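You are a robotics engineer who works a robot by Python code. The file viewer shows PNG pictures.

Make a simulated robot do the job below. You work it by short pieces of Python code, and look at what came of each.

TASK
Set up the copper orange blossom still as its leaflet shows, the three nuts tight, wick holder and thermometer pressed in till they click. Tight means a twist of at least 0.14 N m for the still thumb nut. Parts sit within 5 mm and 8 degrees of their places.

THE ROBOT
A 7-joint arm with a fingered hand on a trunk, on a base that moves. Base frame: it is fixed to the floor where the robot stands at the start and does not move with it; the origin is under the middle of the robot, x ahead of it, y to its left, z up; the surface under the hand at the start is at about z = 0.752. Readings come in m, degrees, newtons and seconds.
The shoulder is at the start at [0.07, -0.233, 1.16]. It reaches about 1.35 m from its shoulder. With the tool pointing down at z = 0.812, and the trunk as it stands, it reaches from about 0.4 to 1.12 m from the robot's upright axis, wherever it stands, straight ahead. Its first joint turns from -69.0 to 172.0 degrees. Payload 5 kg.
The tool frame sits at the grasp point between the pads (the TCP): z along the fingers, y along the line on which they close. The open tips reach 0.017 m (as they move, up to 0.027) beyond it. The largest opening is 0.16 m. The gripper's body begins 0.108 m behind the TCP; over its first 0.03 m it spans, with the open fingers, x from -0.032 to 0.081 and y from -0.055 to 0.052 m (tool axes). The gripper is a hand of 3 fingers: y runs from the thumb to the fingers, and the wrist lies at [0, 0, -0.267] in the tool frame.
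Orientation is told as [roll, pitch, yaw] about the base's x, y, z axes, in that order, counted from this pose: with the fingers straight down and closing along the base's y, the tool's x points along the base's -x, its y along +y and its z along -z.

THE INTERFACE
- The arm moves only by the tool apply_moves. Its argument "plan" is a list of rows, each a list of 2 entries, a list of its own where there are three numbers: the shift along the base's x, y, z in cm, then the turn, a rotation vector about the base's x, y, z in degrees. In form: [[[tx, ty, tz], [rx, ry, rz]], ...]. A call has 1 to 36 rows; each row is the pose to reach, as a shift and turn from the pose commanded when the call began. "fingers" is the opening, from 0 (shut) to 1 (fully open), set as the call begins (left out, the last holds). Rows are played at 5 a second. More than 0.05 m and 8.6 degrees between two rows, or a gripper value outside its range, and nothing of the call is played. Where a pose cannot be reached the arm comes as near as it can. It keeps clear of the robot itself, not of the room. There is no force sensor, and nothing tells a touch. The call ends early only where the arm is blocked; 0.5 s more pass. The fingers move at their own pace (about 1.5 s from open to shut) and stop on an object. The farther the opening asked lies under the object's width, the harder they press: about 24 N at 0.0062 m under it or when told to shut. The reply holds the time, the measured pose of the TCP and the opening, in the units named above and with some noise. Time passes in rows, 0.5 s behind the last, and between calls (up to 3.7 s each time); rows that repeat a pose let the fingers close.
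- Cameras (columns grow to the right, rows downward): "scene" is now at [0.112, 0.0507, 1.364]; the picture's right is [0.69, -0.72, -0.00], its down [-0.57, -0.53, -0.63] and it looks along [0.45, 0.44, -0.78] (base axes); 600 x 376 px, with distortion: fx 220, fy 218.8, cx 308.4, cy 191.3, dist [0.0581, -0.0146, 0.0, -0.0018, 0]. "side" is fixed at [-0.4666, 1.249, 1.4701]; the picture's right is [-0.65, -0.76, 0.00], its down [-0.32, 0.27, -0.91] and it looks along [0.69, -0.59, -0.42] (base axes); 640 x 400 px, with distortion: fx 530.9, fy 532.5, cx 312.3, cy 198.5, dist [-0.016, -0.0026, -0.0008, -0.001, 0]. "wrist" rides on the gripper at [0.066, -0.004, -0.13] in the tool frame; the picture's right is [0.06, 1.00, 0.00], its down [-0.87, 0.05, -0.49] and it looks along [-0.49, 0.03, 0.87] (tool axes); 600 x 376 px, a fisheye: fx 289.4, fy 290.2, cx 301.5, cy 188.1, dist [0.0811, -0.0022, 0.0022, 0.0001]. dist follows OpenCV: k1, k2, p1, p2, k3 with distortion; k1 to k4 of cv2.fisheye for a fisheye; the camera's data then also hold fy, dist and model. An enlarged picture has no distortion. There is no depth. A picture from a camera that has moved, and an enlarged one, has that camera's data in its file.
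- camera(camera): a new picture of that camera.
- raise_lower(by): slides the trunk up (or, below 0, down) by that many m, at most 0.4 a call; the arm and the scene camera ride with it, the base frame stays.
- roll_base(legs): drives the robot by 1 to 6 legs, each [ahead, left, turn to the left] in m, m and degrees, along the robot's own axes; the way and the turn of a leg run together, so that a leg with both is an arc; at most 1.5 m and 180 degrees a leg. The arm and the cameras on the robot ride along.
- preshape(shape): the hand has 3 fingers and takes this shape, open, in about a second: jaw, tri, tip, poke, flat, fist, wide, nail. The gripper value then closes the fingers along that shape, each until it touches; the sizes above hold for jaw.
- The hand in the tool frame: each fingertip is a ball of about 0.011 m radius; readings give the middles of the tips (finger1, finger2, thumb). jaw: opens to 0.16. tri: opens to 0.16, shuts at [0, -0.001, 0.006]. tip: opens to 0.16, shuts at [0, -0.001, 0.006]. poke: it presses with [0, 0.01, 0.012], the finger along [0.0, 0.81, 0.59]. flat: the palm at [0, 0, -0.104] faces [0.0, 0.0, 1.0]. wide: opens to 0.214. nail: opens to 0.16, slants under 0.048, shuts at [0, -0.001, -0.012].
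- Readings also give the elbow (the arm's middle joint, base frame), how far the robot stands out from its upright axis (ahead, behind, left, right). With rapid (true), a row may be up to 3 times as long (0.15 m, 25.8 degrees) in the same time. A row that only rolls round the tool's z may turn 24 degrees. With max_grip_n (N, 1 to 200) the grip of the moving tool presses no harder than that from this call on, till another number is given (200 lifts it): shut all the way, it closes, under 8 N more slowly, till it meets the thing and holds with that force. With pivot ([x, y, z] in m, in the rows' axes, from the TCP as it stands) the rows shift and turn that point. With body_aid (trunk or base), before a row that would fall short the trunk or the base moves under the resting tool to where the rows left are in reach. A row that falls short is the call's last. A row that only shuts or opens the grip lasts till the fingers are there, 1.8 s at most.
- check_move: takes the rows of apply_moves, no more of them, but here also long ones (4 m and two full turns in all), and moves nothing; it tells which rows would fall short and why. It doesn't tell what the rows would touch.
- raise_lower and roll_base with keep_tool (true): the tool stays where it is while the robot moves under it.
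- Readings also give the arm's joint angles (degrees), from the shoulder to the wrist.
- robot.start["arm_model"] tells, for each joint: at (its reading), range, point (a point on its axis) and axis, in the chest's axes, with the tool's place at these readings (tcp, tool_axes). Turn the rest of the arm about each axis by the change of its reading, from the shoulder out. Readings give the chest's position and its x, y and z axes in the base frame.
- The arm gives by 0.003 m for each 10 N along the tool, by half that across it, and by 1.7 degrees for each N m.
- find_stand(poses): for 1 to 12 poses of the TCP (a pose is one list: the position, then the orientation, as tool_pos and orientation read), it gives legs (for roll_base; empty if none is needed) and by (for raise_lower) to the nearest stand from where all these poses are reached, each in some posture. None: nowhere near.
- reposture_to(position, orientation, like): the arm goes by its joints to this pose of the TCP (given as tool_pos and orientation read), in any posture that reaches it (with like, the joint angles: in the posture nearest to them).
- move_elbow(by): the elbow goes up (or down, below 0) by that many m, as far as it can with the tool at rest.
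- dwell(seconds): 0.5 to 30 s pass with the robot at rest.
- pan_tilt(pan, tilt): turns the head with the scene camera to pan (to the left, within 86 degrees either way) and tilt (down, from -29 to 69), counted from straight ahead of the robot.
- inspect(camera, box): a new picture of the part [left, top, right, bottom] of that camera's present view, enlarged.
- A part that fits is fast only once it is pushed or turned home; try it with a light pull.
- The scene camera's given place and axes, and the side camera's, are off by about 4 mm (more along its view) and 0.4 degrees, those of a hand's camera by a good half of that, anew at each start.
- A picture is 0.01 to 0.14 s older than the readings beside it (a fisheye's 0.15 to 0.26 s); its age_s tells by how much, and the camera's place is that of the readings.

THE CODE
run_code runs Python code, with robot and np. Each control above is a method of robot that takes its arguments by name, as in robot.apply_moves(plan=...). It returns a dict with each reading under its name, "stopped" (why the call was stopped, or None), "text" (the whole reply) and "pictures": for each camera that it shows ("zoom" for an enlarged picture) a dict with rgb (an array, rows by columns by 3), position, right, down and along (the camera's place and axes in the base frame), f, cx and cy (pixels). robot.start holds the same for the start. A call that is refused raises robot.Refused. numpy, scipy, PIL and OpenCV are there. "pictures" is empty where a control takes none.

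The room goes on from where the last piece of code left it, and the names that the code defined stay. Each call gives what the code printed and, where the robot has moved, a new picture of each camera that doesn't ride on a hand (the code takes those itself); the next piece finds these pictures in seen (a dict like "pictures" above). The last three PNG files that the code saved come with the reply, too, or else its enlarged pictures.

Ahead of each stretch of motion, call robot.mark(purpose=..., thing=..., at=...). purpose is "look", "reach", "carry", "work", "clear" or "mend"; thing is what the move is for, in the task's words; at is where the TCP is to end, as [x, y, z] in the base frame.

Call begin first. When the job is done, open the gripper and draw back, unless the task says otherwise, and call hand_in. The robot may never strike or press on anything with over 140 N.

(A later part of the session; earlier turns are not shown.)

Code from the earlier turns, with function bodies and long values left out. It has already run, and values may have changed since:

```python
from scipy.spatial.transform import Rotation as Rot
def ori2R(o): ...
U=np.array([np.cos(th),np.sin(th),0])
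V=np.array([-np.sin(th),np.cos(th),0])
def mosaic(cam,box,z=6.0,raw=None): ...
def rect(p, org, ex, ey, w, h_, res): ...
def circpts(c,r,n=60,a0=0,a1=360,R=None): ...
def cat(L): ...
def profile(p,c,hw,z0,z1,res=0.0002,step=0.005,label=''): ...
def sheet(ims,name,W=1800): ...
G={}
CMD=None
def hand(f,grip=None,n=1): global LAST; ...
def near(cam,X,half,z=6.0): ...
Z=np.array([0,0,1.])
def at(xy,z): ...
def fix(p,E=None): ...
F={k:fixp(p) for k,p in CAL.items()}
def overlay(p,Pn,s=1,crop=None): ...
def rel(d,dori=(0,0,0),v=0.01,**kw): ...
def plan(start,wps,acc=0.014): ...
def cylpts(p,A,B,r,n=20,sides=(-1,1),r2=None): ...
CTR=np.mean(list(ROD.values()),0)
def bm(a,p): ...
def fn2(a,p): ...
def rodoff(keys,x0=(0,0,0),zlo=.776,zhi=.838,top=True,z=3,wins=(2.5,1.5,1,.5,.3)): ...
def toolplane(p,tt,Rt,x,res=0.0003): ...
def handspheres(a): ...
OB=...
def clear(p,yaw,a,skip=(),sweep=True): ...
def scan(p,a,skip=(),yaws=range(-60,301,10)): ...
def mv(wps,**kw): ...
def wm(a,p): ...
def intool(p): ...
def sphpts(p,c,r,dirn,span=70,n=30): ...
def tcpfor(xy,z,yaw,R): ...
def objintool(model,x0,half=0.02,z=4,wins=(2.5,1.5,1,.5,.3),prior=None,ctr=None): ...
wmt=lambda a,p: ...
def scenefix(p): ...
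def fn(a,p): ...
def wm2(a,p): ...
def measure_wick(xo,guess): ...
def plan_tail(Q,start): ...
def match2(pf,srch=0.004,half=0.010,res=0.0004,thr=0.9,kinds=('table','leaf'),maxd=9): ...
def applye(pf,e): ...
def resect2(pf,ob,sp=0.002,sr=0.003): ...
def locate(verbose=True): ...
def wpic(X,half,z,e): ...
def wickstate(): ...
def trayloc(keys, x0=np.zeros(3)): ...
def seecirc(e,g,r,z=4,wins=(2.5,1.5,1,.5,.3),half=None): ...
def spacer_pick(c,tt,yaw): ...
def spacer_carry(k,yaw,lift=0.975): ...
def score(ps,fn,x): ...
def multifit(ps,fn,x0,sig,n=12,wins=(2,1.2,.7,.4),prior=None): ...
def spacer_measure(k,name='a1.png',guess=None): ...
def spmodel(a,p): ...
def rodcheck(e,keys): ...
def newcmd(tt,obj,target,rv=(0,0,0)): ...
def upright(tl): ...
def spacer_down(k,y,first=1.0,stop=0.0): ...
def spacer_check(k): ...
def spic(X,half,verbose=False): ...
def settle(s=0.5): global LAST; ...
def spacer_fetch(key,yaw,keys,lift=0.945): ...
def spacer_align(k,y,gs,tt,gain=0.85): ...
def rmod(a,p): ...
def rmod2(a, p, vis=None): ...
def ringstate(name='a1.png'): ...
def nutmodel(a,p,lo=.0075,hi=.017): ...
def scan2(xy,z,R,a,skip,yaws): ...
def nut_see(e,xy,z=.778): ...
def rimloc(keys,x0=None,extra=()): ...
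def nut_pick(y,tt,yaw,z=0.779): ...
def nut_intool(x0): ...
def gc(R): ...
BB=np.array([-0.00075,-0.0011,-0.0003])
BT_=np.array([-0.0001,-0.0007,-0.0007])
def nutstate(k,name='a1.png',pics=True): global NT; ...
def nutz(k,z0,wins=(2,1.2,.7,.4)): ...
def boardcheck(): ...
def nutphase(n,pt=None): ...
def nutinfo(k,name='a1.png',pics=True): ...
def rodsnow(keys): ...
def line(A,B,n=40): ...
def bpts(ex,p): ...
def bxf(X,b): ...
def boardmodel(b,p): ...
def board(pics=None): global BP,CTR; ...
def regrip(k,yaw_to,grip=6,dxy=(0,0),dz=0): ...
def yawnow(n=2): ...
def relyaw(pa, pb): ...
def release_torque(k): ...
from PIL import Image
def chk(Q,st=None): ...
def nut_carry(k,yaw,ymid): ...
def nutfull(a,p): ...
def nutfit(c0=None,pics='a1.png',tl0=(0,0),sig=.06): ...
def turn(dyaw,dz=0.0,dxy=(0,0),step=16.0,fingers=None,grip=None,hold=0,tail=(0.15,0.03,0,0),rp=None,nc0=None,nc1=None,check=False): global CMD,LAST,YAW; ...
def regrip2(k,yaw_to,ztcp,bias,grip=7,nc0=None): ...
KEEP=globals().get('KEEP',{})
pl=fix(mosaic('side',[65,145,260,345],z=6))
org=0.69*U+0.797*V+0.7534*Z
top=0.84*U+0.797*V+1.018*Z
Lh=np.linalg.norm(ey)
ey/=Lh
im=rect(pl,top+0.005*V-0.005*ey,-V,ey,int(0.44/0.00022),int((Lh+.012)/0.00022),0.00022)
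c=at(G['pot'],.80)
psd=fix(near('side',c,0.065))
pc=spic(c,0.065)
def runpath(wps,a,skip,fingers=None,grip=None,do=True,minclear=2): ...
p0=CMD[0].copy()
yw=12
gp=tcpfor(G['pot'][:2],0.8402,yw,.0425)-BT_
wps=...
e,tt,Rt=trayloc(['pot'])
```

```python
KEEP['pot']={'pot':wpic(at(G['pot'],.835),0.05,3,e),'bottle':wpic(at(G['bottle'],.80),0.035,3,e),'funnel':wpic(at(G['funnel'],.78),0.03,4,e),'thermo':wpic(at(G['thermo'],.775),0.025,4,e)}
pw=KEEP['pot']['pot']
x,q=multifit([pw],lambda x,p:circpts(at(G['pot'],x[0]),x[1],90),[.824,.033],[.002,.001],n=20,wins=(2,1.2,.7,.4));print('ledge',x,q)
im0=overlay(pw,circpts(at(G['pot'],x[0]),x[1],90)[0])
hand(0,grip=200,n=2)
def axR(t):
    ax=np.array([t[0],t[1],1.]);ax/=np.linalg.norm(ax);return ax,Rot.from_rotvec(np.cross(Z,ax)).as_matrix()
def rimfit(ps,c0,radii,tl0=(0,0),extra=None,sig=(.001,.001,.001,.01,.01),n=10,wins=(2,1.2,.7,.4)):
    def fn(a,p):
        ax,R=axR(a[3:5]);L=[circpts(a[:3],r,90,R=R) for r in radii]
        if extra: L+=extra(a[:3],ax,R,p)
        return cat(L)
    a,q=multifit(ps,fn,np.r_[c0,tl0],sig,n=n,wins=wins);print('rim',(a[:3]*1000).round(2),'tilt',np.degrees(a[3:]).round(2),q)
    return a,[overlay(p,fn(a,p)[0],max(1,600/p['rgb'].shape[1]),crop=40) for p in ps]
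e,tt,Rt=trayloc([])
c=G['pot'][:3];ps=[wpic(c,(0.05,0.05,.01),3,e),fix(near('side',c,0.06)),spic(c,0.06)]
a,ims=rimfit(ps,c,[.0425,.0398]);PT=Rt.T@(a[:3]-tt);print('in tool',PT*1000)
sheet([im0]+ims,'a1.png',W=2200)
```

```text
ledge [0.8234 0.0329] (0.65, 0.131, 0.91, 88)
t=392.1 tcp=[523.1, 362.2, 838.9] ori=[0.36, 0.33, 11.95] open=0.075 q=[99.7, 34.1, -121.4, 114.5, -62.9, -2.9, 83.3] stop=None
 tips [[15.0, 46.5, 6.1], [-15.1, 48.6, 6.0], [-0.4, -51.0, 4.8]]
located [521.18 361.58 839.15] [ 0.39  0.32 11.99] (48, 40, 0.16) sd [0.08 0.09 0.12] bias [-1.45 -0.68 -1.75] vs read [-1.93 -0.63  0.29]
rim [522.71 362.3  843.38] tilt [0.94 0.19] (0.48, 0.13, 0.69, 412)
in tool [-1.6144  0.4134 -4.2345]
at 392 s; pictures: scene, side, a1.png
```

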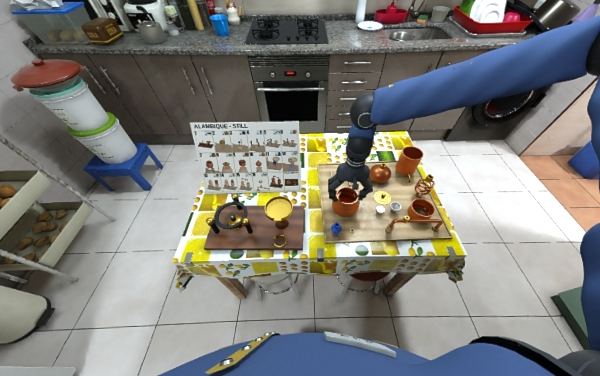

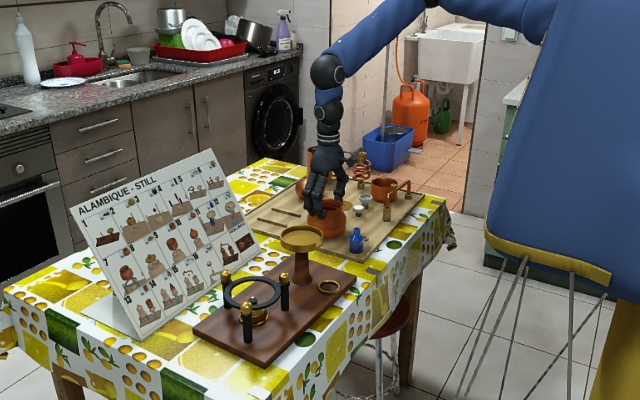

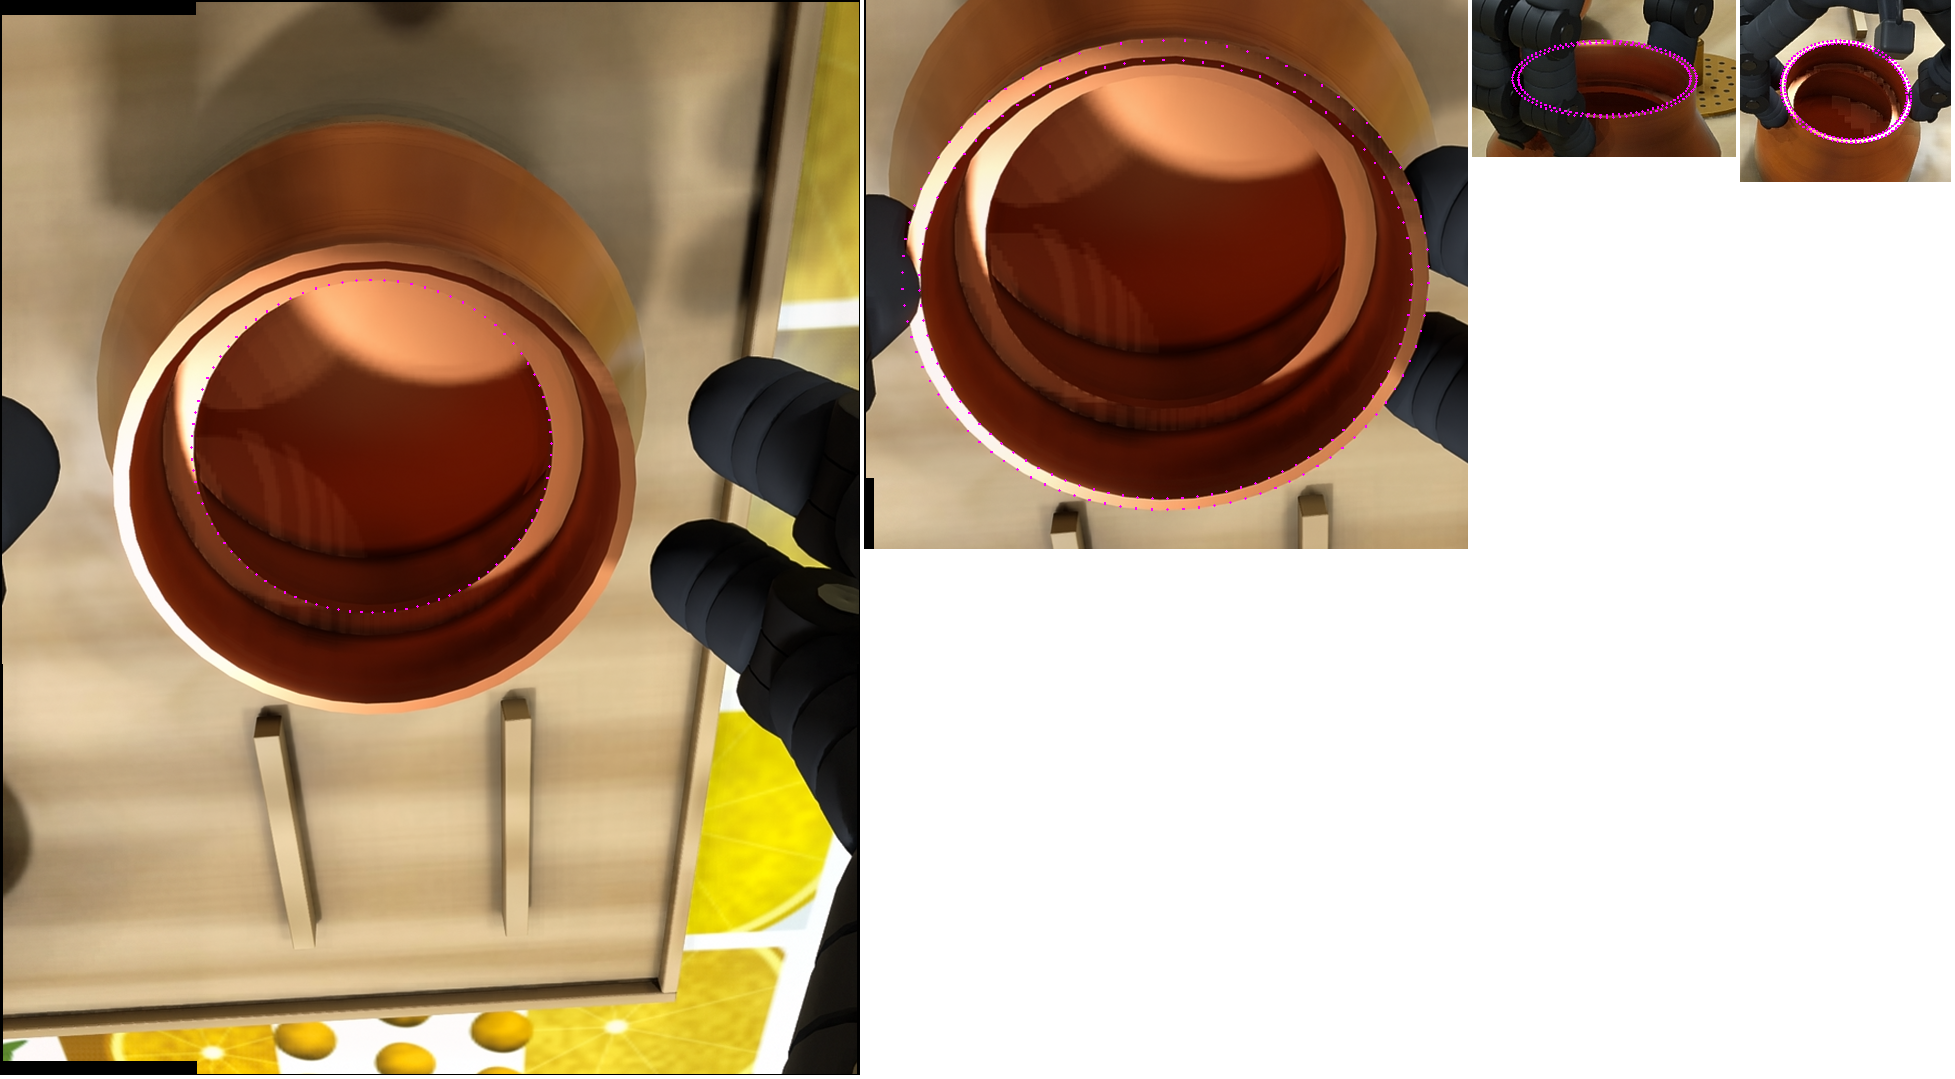

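```python
OB.pop('pot',None)
p0=CMD[0].copy();yw=CMD[1][2]
tp=at(CTR,.858+.084)-ori2R([0,0,yw])@np.array([-.001,.0008,-.0042])-BB
robot.mark(purpose='carry',thing='pot',at=[float(tp[0]),float(tp[1]),0.919])
d=(tp-p0)[:2];d/=np.linalg.norm(d)
wps=[(at(p0,0.87),yw,0.012,0.008),(at(p0[:2]+0.04*d,1.0),yw,0.03,0.05),(at(tp[:2]-0.0*d,1.0),yw,0.036,0.028),(tp,yw,0.014)]
Q=plan(CMD,wps,0.01);
def loadclear(Q,r,dz,skip=(),off=(0,0)):
    best=[]
    for i,q in enumerate(Q):
        for k,L in OB.items():
            if k in skip: continue
            for x,y,rr,zt in L: best.append((round(float(np.hypot(max(np.hypot(q[0]+off[0]-x,q[1]+off[1]-y)-r-rr,0),max(q[2]-dz-zt,0)))*1000,1),k,i))
    o={}
    for b in sorted(best): o.setdefault(b[1],b)
    return list(o.values())[:5]
print(len(Q),loadclear(Q,.055,.081))
mv(wps,acc=0.01);settle(0.5)
board()
e,tt,Rt=locate()
def potextra(T,ax,R,p): return [cylpts(p,T-.043*ax,T-.073*ax,.055,16)] if p.get('cam')!='wrist' else []
c=tt+Rt@PT;ps=[wpic(c,(0.05,0.05,.01),3,e),fix(near('side',c-.04*Z,0.075)),spic(c-.04*Z,0.075)];ps[0]['cam']='wrist'
a,ims=rimfit(ps,c,[.0425,.0398],extra=potextra);PT=Rt.T@(a[:3]-tt);print('in tool',PT*1000)
B=a[:3]-.084*axR(a[3:])[0];print('bottom',B*1000,(B[:2]-CTR)*1000)
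sheet(ims+[profile(ps[1],at(CTR,.85),0.09,0.80,0.97,res=0.00025),profile(ps[2],at(CTR,.85),0.09,0.76,0.99,res=0.0003)],'a1.png',W=2200)
```

```text
27 [(5.7, 'nutA', 21), (5.7, 'nutB', 21), (5.8, 'nutC', 21), (12.3, 'rods', 23), (15.7, 'ringB', 24)]
t=398.2 tcp=[311.3, 755.9, 936.1] ori=[0.02, 0.18, 12.02] open=0.0748 q=[102.8, -7.8, -107.9, 99.1, -68.7, 9.5, 112.5] stop=None
 rows 27 err mm [ 0.1   2.18 -2.  ] deg [0.02 0.18 0.02]
board shift [1.89 0.84] turn -0.495 (0.079, 0.93, 392)
located [310.66 753.25 936.85] [-0.01  0.21 12.06] (107, 92, 0.1) sd [0.05 0.04 0.06] bias [-0.53 -0.47 -1.25] vs read [-0.53 -2.56  0.65]
rim [311.99 753.93 940.78] tilt [-0.16  0.39] (0.62, 0.091, 0.83, 502)
in tool [-1.4291  0.3857 -3.9333]
bottom [312.2311 753.3582 856.7783] [ 0.9415 -0.2111]
at 399 s; pictures: scene, side
```

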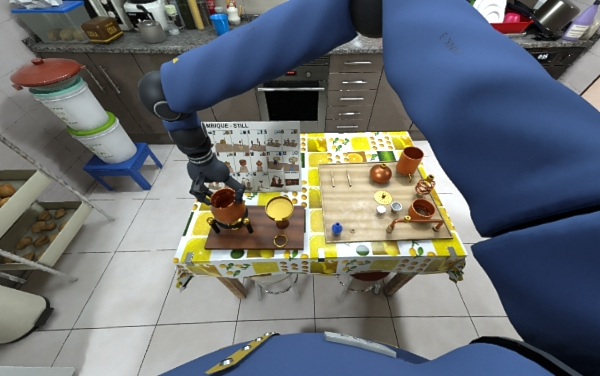

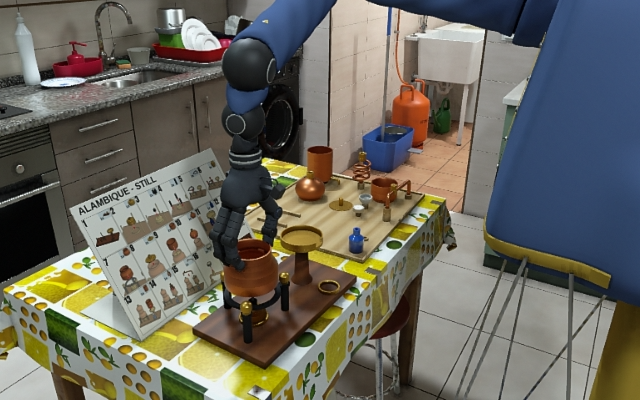

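View /workdir/runs/start0/a1.png

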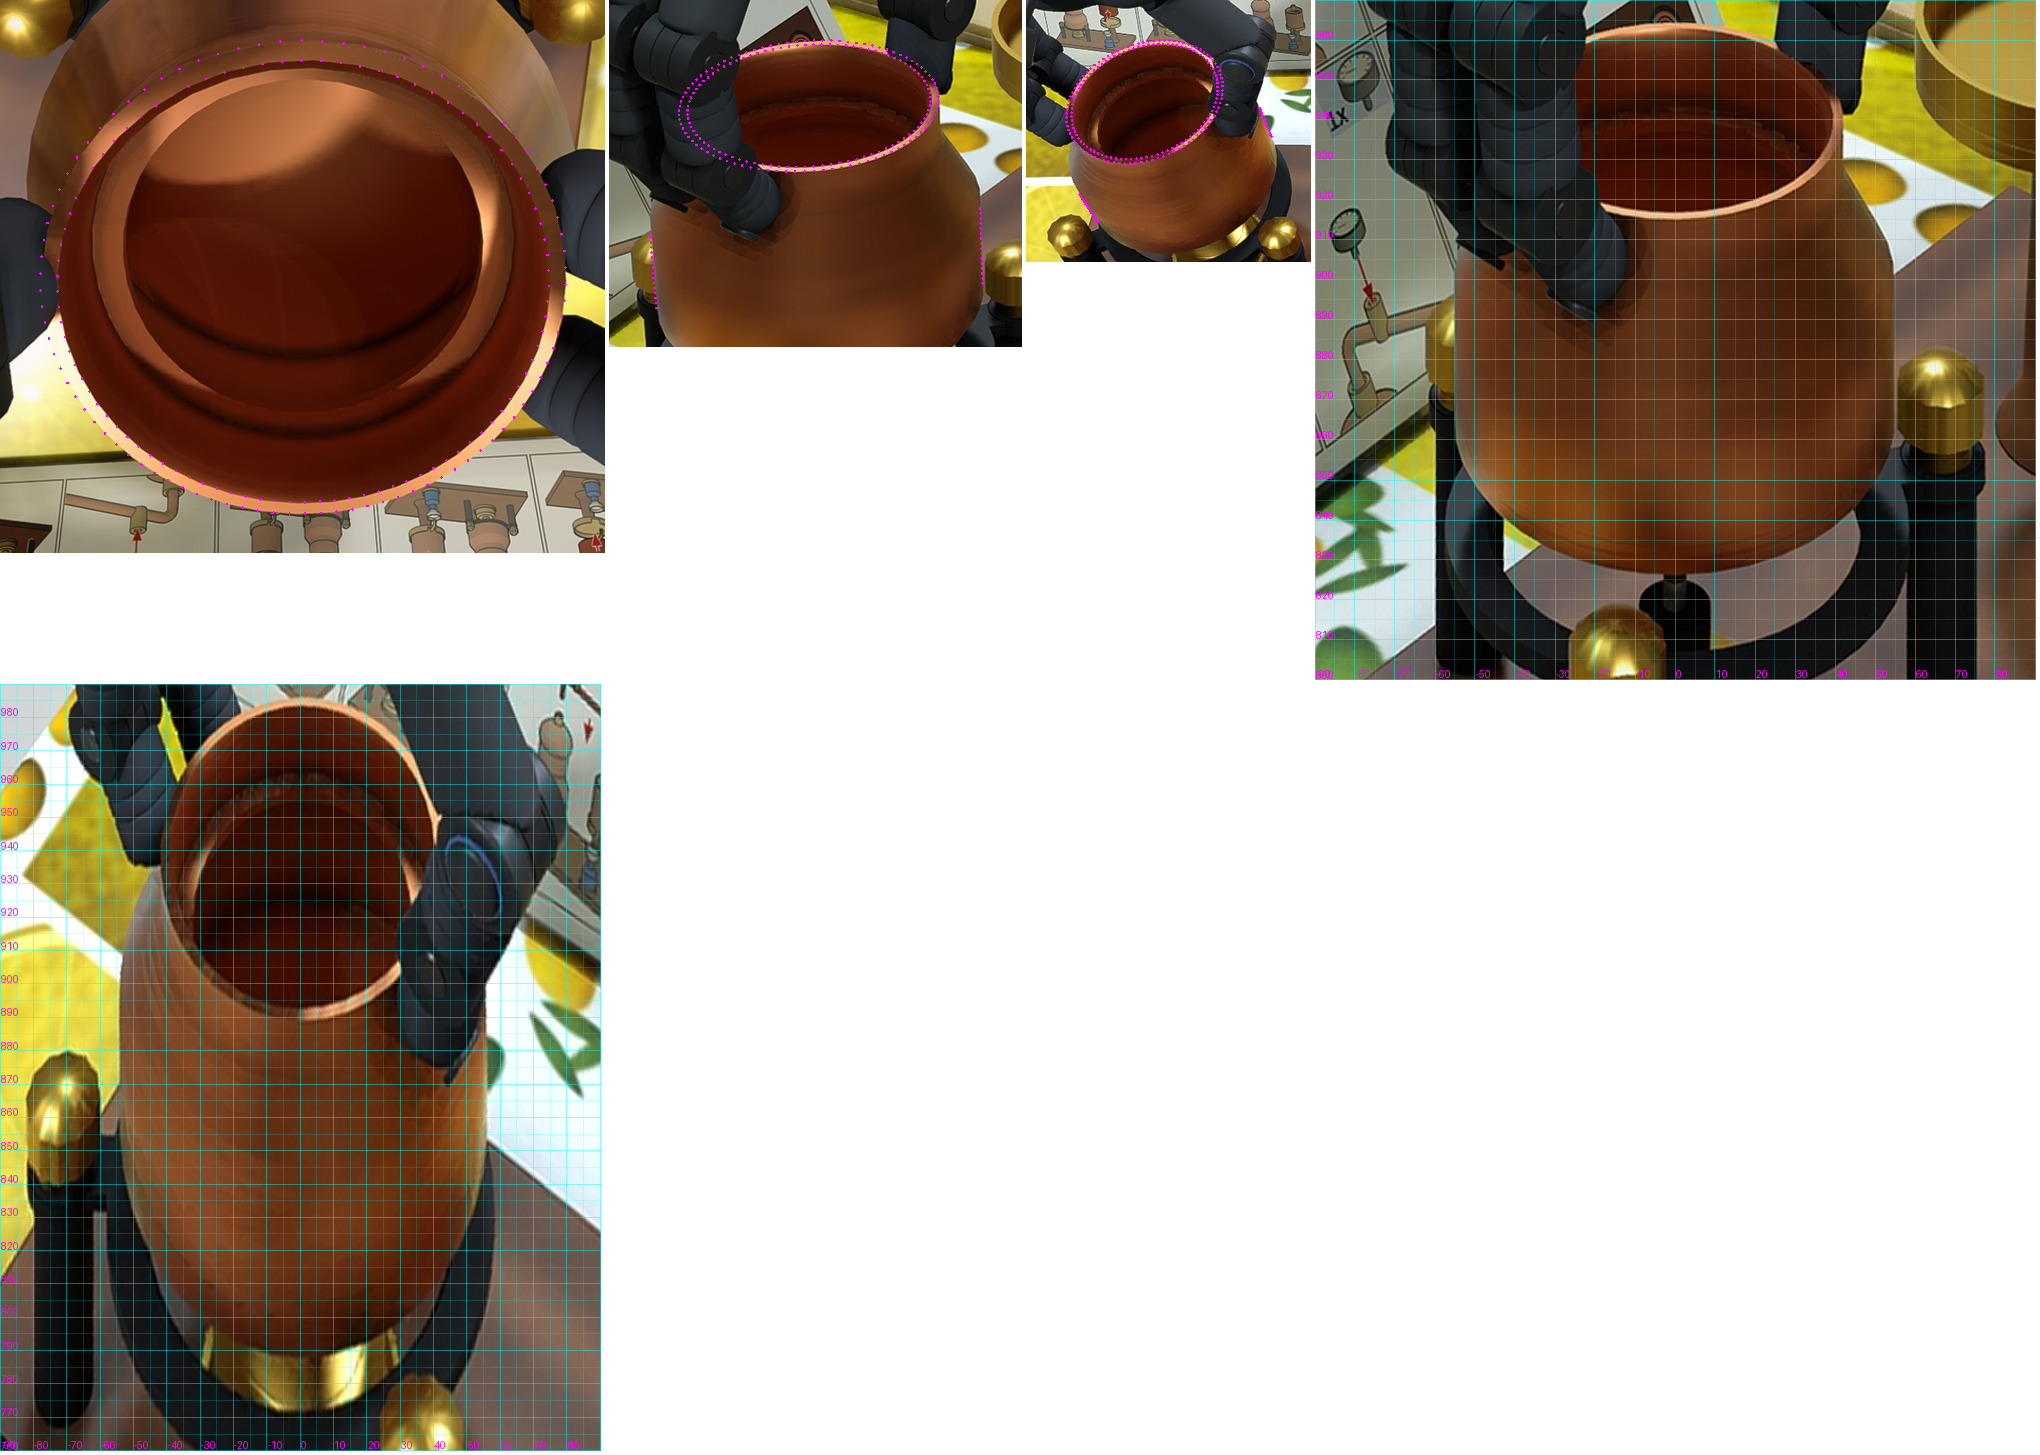

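```python
def potstate(name='a1.png',prof=True):
    global PT
    e,tt,Rt=locate();c=tt+Rt@PT;ps=[wpic(c,(0.05,0.05,.01),3,e),fix(near('side',c-.04*Z,0.075)),spic(c-.04*Z,0.075)];ps[0]['cam']='wrist'
    a,ims=rimfit(ps,c,[.0425,.0398],extra=potextra);print('in tool',Rt.T@(a[:3]-tt)*1000)
    B=a[:3]-.084*axR(a[3:])[0];print('bottom',B*1000,(B[:2]-CTR)*1000)
    sheet([profile(ps[1],at(CTR,.85),0.09,0.79,0.96,res=0.00025),profile(ps[2],at(CTR,.85),0.09,0.76,0.98,res=0.0003)],name,W=2200);return a,B,tt
p,o=newcmd(tt,B,at(CTR,.8375),upright(a[3:]*0.7))
mv([(p+0.008*Z,o,0.005,0.002),(p,o,0.003)])
a,B,tt=potstate()
```

```text
t=400.6 tcp=[311.2, 755.2, 917.8] ori=[0.52, 0.3, 12.07] open=0.0748 q=[101.3, -7.7, -108.7, 99.0, -67.8, 7.9, 112.3] stop=None
 rows 9 err mm [ 0.75  1.66 -1.02] deg [0.23 0.25 0.07]
located [310.18 752.83 918.36] [ 0.5   0.35 12.06] (108, 98, 0.1) sd [0.06 0.04 0.06] bias [-0.22 -0.71 -0.47] vs read [-0.97 -2.37  0.55]
rim [311.51 753.45 922.32] tilt [ 0.09 -0.05] (0.63, 0.084, 0.89, 491)
in tool [-1.4023  0.3614 -3.9737]
bottom [311.3734 753.518  838.3248] [ 0.0838 -0.0513]
at 401 s; pictures: scene, side, a1.png
```

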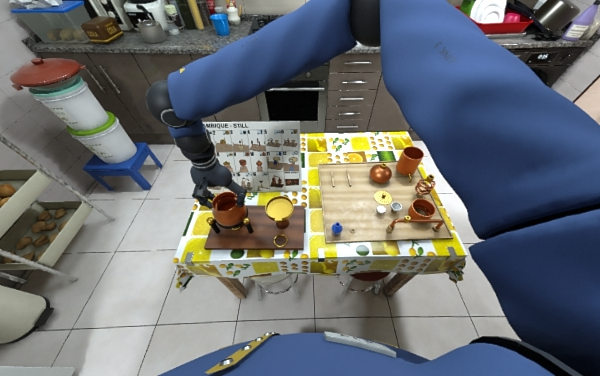

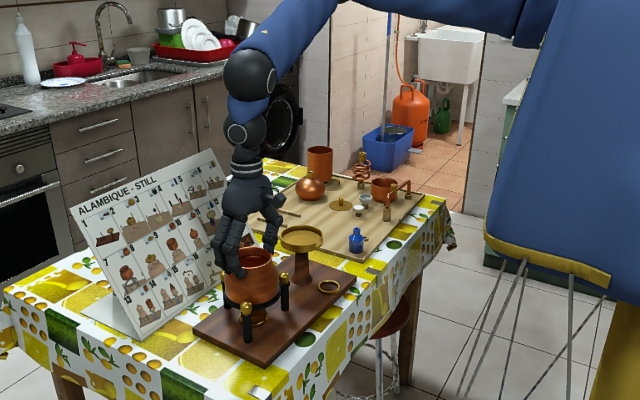

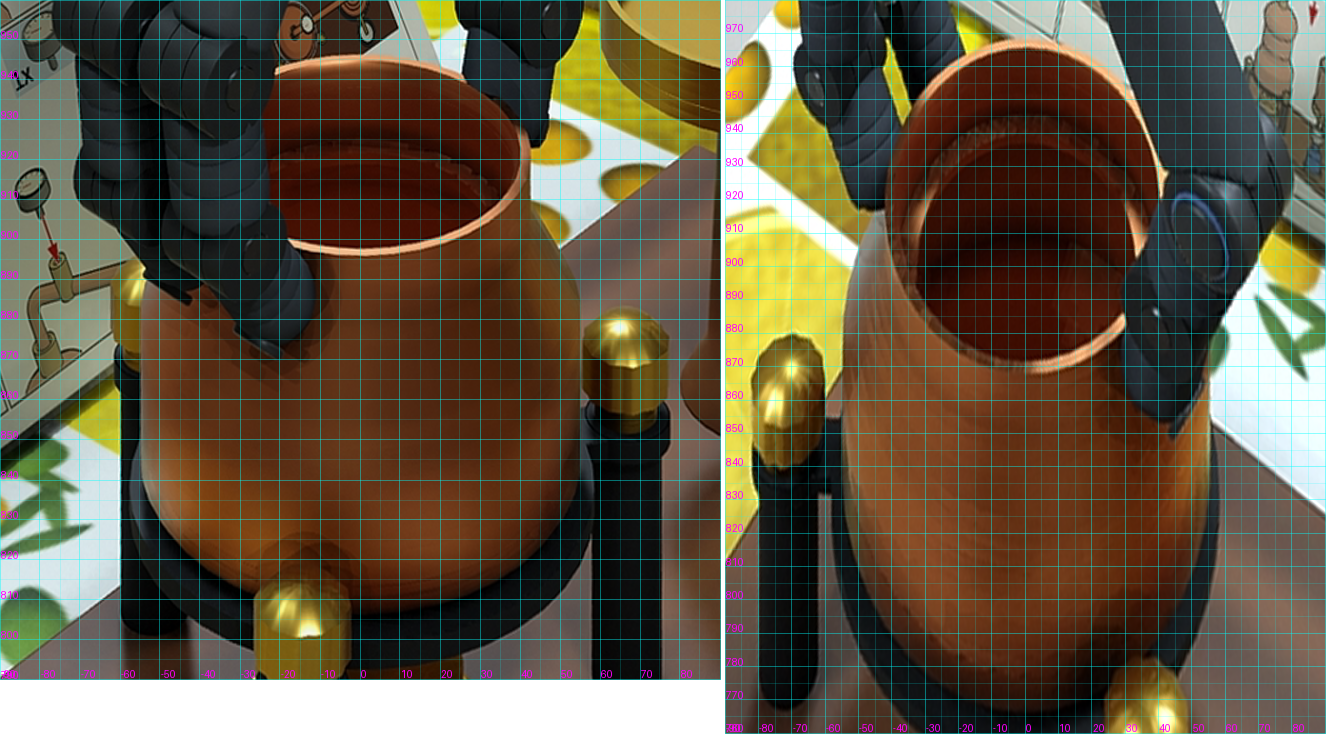

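```python
rel((0,0,-0.002),v=0.002)
a,B,tt=potstate()
```

```text
t=401.9 tcp=[311.1, 754.7, 917.6] ori=[0.53, 0.35, 12.01] open=0.0748 q=[101.2, -7.7, -108.8, 99.0, -67.8, 7.8, 112.3] stop=None
 rows 6 err mm [0.66 1.2  0.73] deg [0.24 0.29 0.01]
located [309.63 752.72 916.63] [ 0.5   0.35 12.06] (107, 99, 0.09) sd [0.06 0.05 0.07] bias [-0.78 -0.82 -0.19] vs read [-1.44 -2.02 -0.92]
rim [310.95 753.33 920.54] tilt [ 0.09 -0.05] (0.64, 0.089, 0.88, 502)
in tool [-1.4017  0.3527 -3.9166]
bottom [310.8198 753.3998 836.542 ] [-0.4698 -0.1695]
at 402 s; pictures: scene, side, a1.png
```

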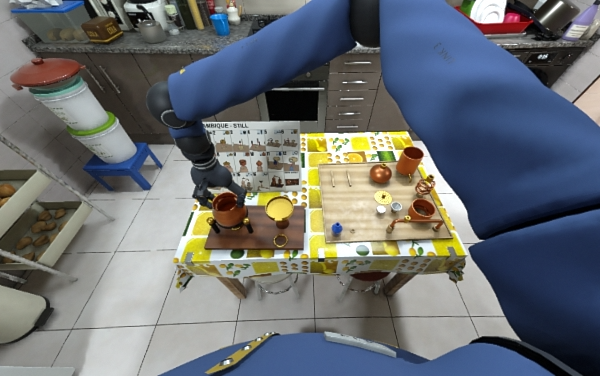

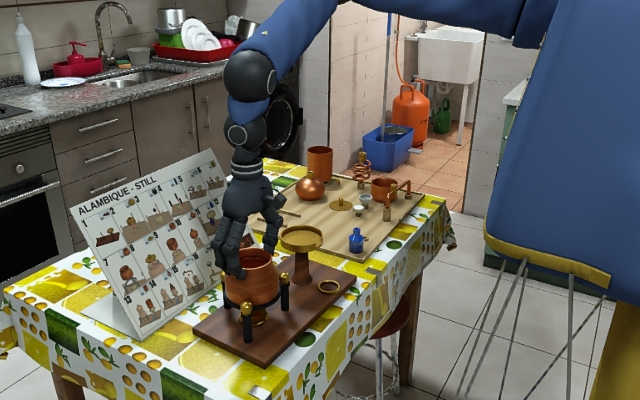

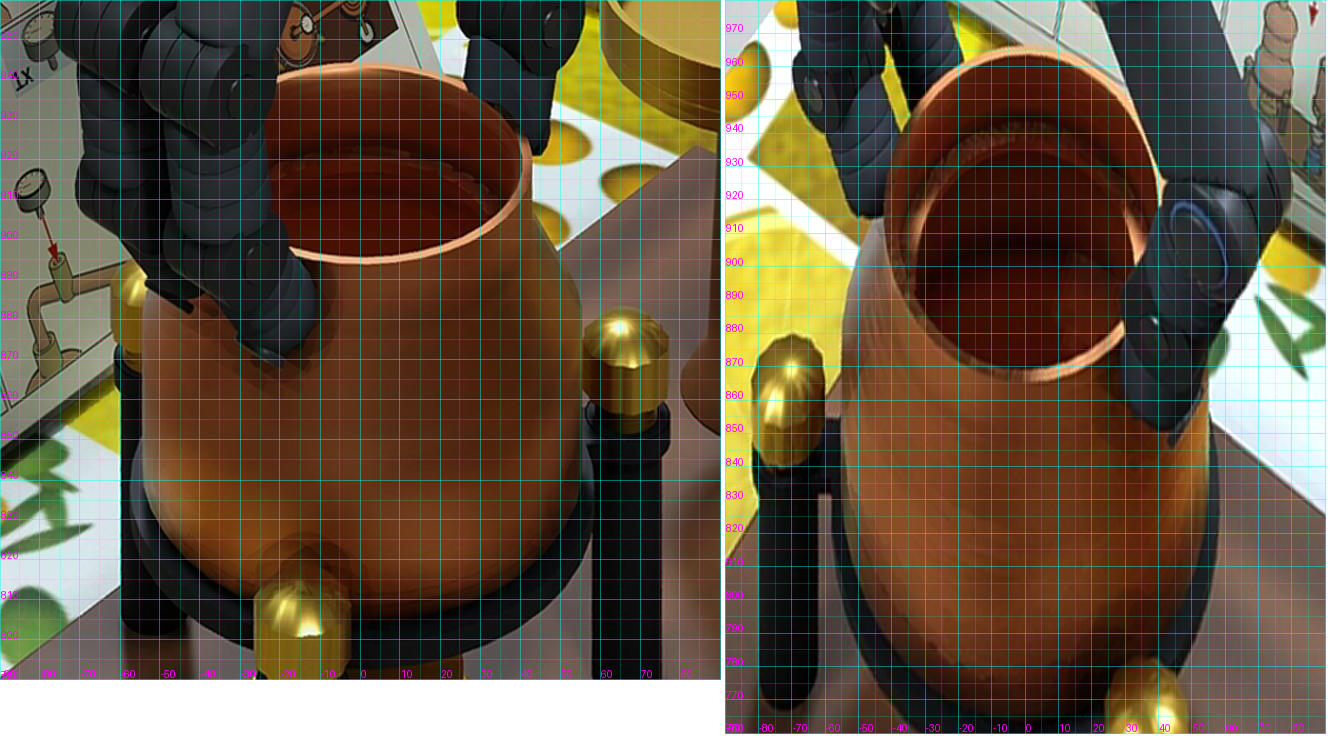

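```python
rel((0.0003,0,-0.003),v=0.002)
a,B,tt=potstate()
```

```text
t=403.2 tcp=[310.6, 755.1, 915.3] ori=[0.54, 0.35, 12.01] open=0.0747 q=[101.0, -7.8, -108.9, 98.7, -67.7, 7.7, 112.1] stop=None
 rows 6 err mm [-0.15  1.52  1.52] deg [0.25 0.3  0.01]
located [310.35 753.18 914.94] [ 0.47  0.35 12.06] (107, 96, 0.11) sd [0.05 0.04 0.06] bias [-0.36 -0.37  1.11] vs read [-0.2  -1.89 -0.41]
rim [311.64 753.91 919.  ] tilt [0.03 0.04] (0.65, 0.089, 0.88, 504)
in tool [-1.39    0.4758 -4.0685]
bottom [311.5996 753.8544 835.0014] [0.31   0.2851]
at 403 s; pictures: scene, side, a1.png
```

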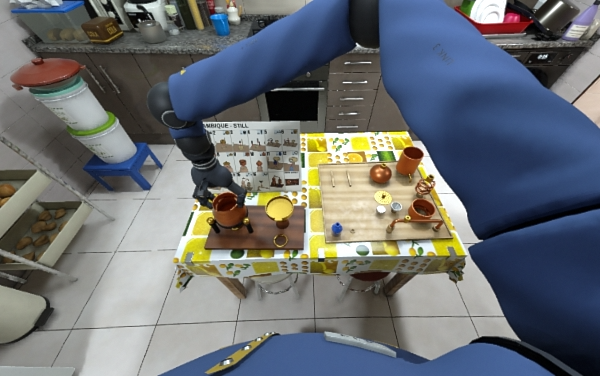

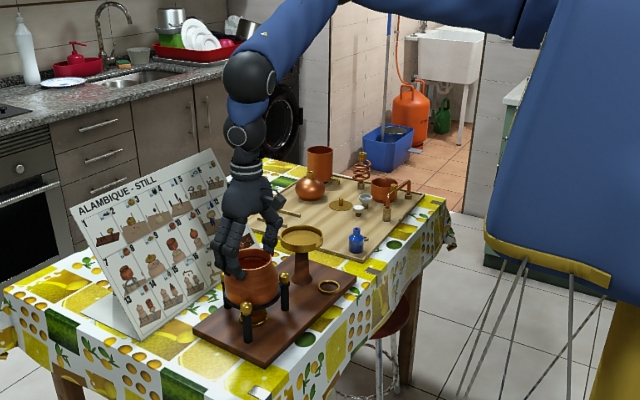

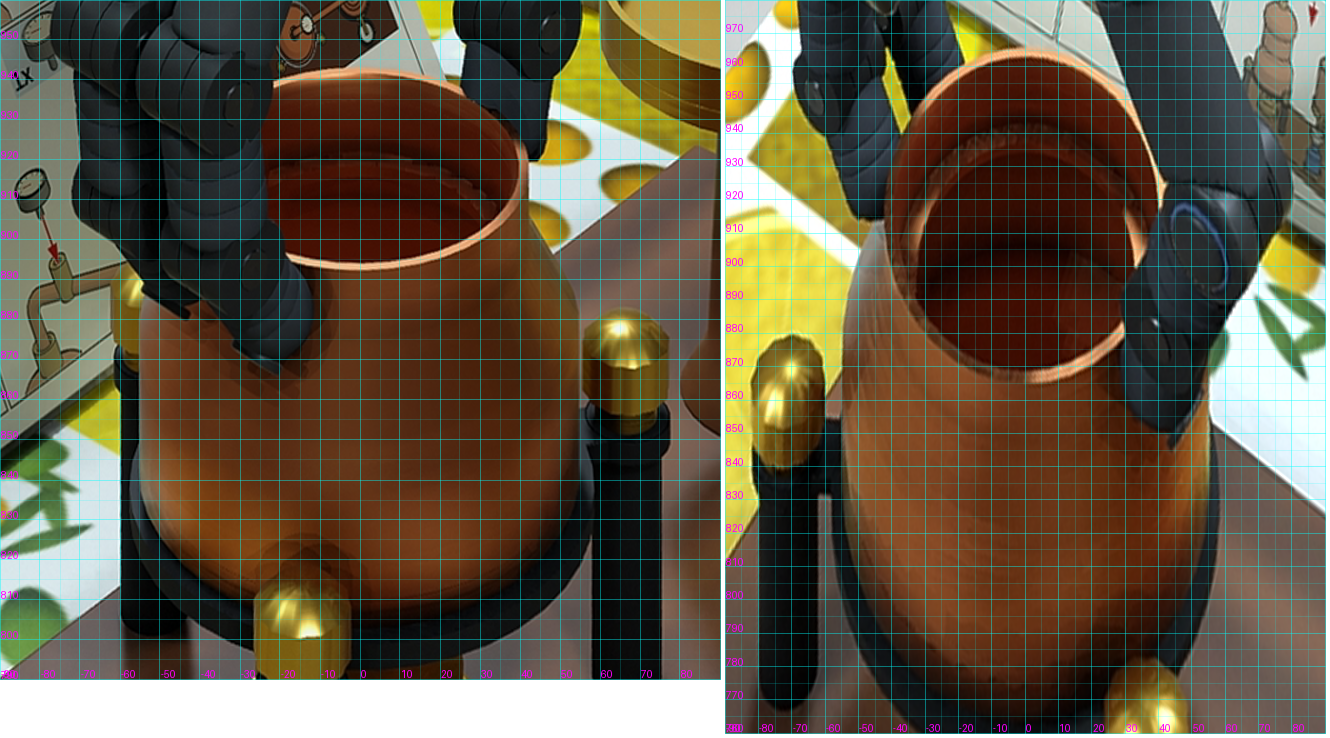

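```python
robot.mark(purpose='clear',thing='pot',at=[float(CMD[0][0]),float(CMD[0][1]),0.95])
p0=CMD[0].copy();yw=CMD[1][2]
hand(0.62)
mv([(at(p0,0.955),yw,0.016)])
POT=a[:3].copy();OB['still']=[(CTR[0],CTR[1],.055,.888),(CTR[0],CTR[1],.043,.9192)]
e,tt,Rt=locate();c=POT;ps=[wpic(c,(0.05,0.05,.01),3,e),fix(near('side',c-.04*Z,0.075)),spic(c-.04*Z,0.075)];ps[0]['cam']='wrist'
a,ims=rimfit(ps,c,[.0425,.0398],extra=potextra);POT=a[:3].copy()
yw=14;gp=tcpfor(G['sieve'][:2],0.806,yw,.007)-BT_;p0=CMD[0].copy()
robot.mark(purpose='reach',thing='sieve',at=[float(gp[0]),float(gp[1]),0.7835])
wps=[(at(p0+np.array([0.03,-0.05,0]),0.96),CMD[1][2],0.035,0.02),(at(gp+np.array([-0.02,0.035,0]),0.915),yw,0.045,0.04),(at(gp,0.85),yw,0.03,0.01),(gp,yw,0.016)]
runpath(wps,.03,(),fingers=0.17);settle(0.5)
e2,tt2,Rt2,ims=rimloc(['sieve','thermo','funnel'])
pw=wpic(at(G['sieve'],.775),0.02,5,e2);psd=fix(near('side',at(G['sieve'],.775),0.04))
sheet(ims+[profile(pw,at(G['sieve'],.775),0.02,.75,.80,res=.0001),profile(psd,at(G['sieve'],.775),0.04,.74,.82,res=.00015)],'a1.png',W=2200)
```

```text
t=404.6 tcp=[311.1, 755.8, 913.3] ori=[0.58, 0.23, 12.05] open=0.0983 q=[101.0, -7.7, -109.0, 98.8, -67.7, 7.6, 112.1] stop=None
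 tips [[15.2, 58.9, 5.3], [-15.3, 60.3, 5.3], [0.4, -62.9, 4.5]]
t=406.2 tcp=[312.5, 755.8, 953.6] ori=[0.09, 0.17, 12.01] open=0.0984 q=[104.1, -7.4, -106.8, 99.6, -69.3, 10.7, 112.7] stop=None
 rows 8 err mm [ 1.76  2.3  -1.39] deg [0.09 0.17 0.01]
located [310.91 752.93 954.49] [ 0.1   0.24 12.1 ] (116, 105, 0.08) sd [0.05 0.04 0.06] bias [ 0.21 -0.62 -0.51] vs read [-1.56 -2.91  0.88]
rim [311.7  753.91 919.11] tilt [0.07 0.05] (0.72, 0.086, 0.89, 542)
rows 24 clear [(14.9, 'sieve', 21), (14.9, 'sieve', 22), (14.9, 'sieve', 23)]
t=411.8 tcp=[621.8, 213.2, 805.3] ori=[0.26, 0.3, 13.59] open=0.0284 q=[96.8, 48.0, -121.2, 106.0, -63.6, -2.5, 60.4] stop=None
 rows 24 err mm [ 0.94  0.6  -1.42] deg [ 0.26  0.3  -0.41]
rimloc [619.89 212.33 806.27] (0.77, 0.058, 0.96, 286) bias [-0.95 -0.24 -0.43]
at 412 s; pictures: scene, side
```

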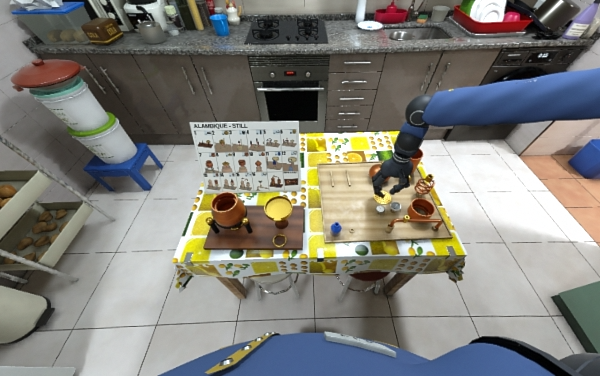

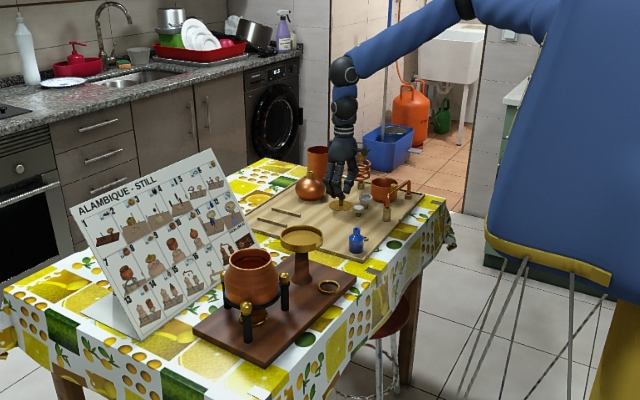

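View /workdir/runs/start0/a1.png

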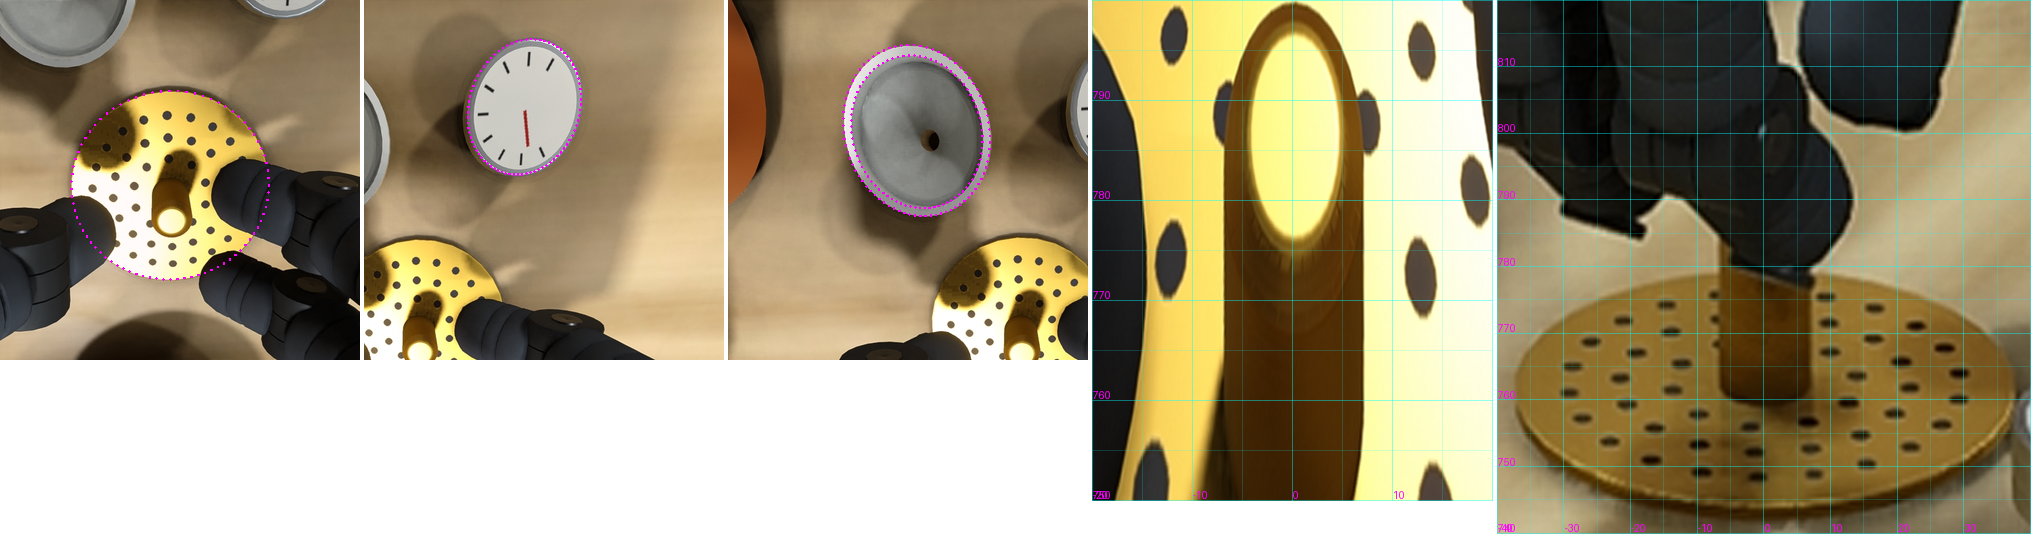

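```python
gp=tcpfor(G['sieve'][:2],0.7835,yw,.007);b=tt2-CMD[0]
mv([(at(gp-b,0.795),yw,0.008,0.003),(gp-b,yw,0.007)])
hand(0,grip=8)
e2,tt2,Rt2,ims=rimloc(['thermo','funnel'])
c=G['sieve'][:3];ps=[wpic(c,(0.04,0.04,.01),3,e2),fix(near('side',c,0.05))]
a,ims=rimfit(ps,c,[.0373]);ST=Rt2.T@(a[:3]-tt2);print('in tool',ST*1000)
sheet(ims,'a1.png')
```

```text
t=414.0 tcp=[622.7, 212.6, 783.0] ori=[0.4, 0.28, 13.6] open=0.0284 q=[94.8, 47.6, -121.3, 104.5, -62.3, -3.4, 59.5] stop=None
 rows 8 err mm [ 0.96  0.5  -0.91] deg [ 0.4   0.28 -0.4 ]
t=415.7 tcp=[622.3, 213.7, 783.5] ori=[0.38, 0.31, 13.72] open=0.0029 q=[94.8, 47.5, -121.3, 104.5, -62.2, -3.4, 59.5] stop=None
 tips [[15.1, 11.0, 6.2], [-15.3, 7.6, 5.5], [-0.8, -13.2, 3.5]]
rimloc [621.74 211.99 784.01] (0.81, 0.075, 0.93, 234) bias [ 0.05 -0.11  0.08]
rim [620.22 215.81 762.31] tilt [-0.47  0.61] (0.51, 0.096, 0.89, 123)
in tool [ 0.4532  3.9278 21.7325]
at 416 s; pictures: scene, side, a1.png
```

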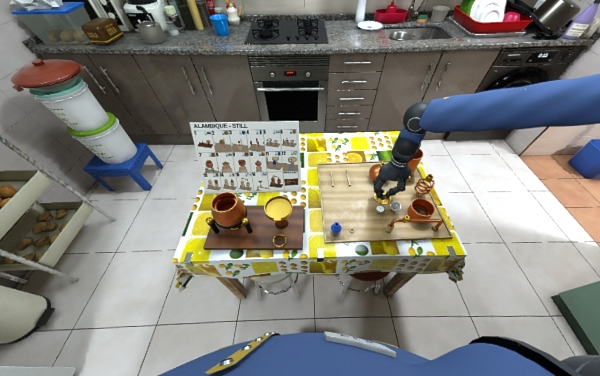

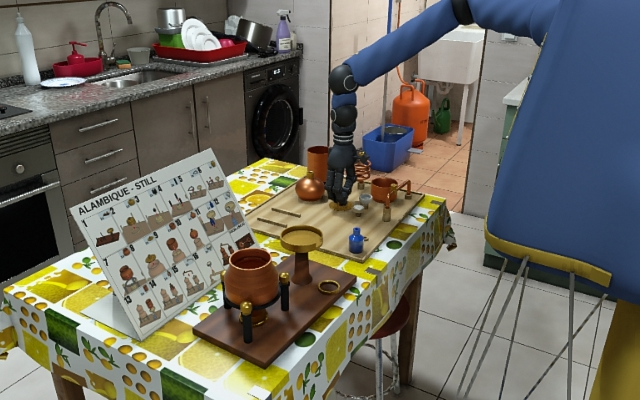

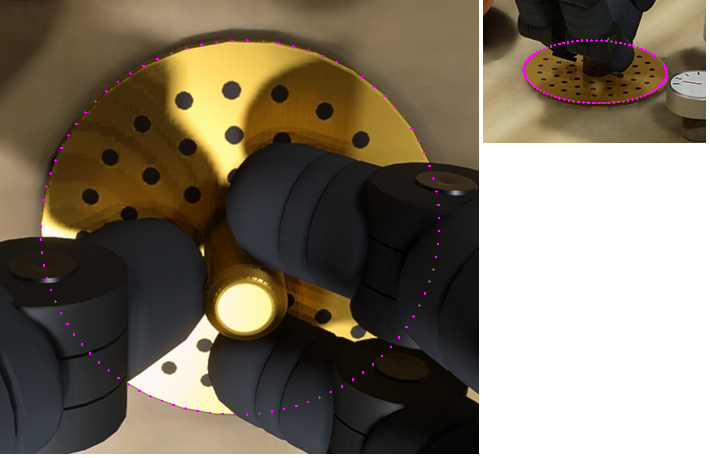

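```python
OB.pop('sieve',None)
p0=CMD[0].copy();yw=CMD[1][2]
tp=at(POT,POT[2]+.007+.0027)-ori2R([0,0,yw])@ST-np.array([-.0003,-.0006,-.0005])
robot.mark(purpose='carry',thing='sieve',at=[float(tp[0]),float(tp[1]),0.9235])
d=(tp-p0)[:2];d/=np.linalg.norm(d)
wps=[(at(p0,0.815),yw,0.010,0.008),(at(p0[:2]+0.03*d,0.90),yw,0.03,0.04),(at(p0[:2]+0.25*d,0.975),yw,0.04,0.06),(at(tp,0.985),yw,0.04,0.02),(tp,yw,0.012)]
Q=plan(CMD,wps,0.01);print(len(Q),loadclear(Q,.0375,.025))
mv(wps,acc=0.01);settle(0.5)
def sievestate(name='a1.png',side=True):
    e,tt,Rt=locate();c=tt+Rt@ST;ps=[wpic(c,(0.05,0.05,.015),3,e)]+([fix(near('side',c,0.06)),spic(c,0.06)] if side else [])
    a,ims=rimfit(ps,c,[.0373],sig=(.001,.001,.001,.03,.03),n=16);print('in tool',Rt.T@(a[:3]-tt)*1000,'off',(a[:2]-POT[:2])*1000)
    sheet(ims,name,W=2200);return a,tt,Rt
a,tt,Rt=sievestate()
```

```text
29 [(6.8, 'still', 27), (16.4, 'funnel', 0), (29.8, 'thermo', 2), (30.9, 'onion', 0), (62.5, 'dish', 15)]
t=422.3 tcp=[313.9, 752.4, 949.6] ori=[0.15, 0.17, 14.06] open=0.0011 q=[105.1, -7.5, -108.8, 100.0, -66.9, 11.1, 111.2] stop=None
 rows 29 err mm [ 0.56  1.6  -1.43] deg [0.15 0.17 0.06]
located [313.03 749.88 950.27] [ 0.14  0.2  14.12] (120, 104, 0.14) sd [0.07 0.05 0.06] bias [-0.36 -0.93 -0.77] vs read [-0.98 -2.52  0.77]
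rim [311.95 754.04 929.75] tilt [-3.78  3.38] (0.41, 0.138, 0.74, 175)
in tool [-0.0391  4.251  20.5299] off [0.2472 0.1302]
at 423 s; pictures: scene, side, a1.png
```

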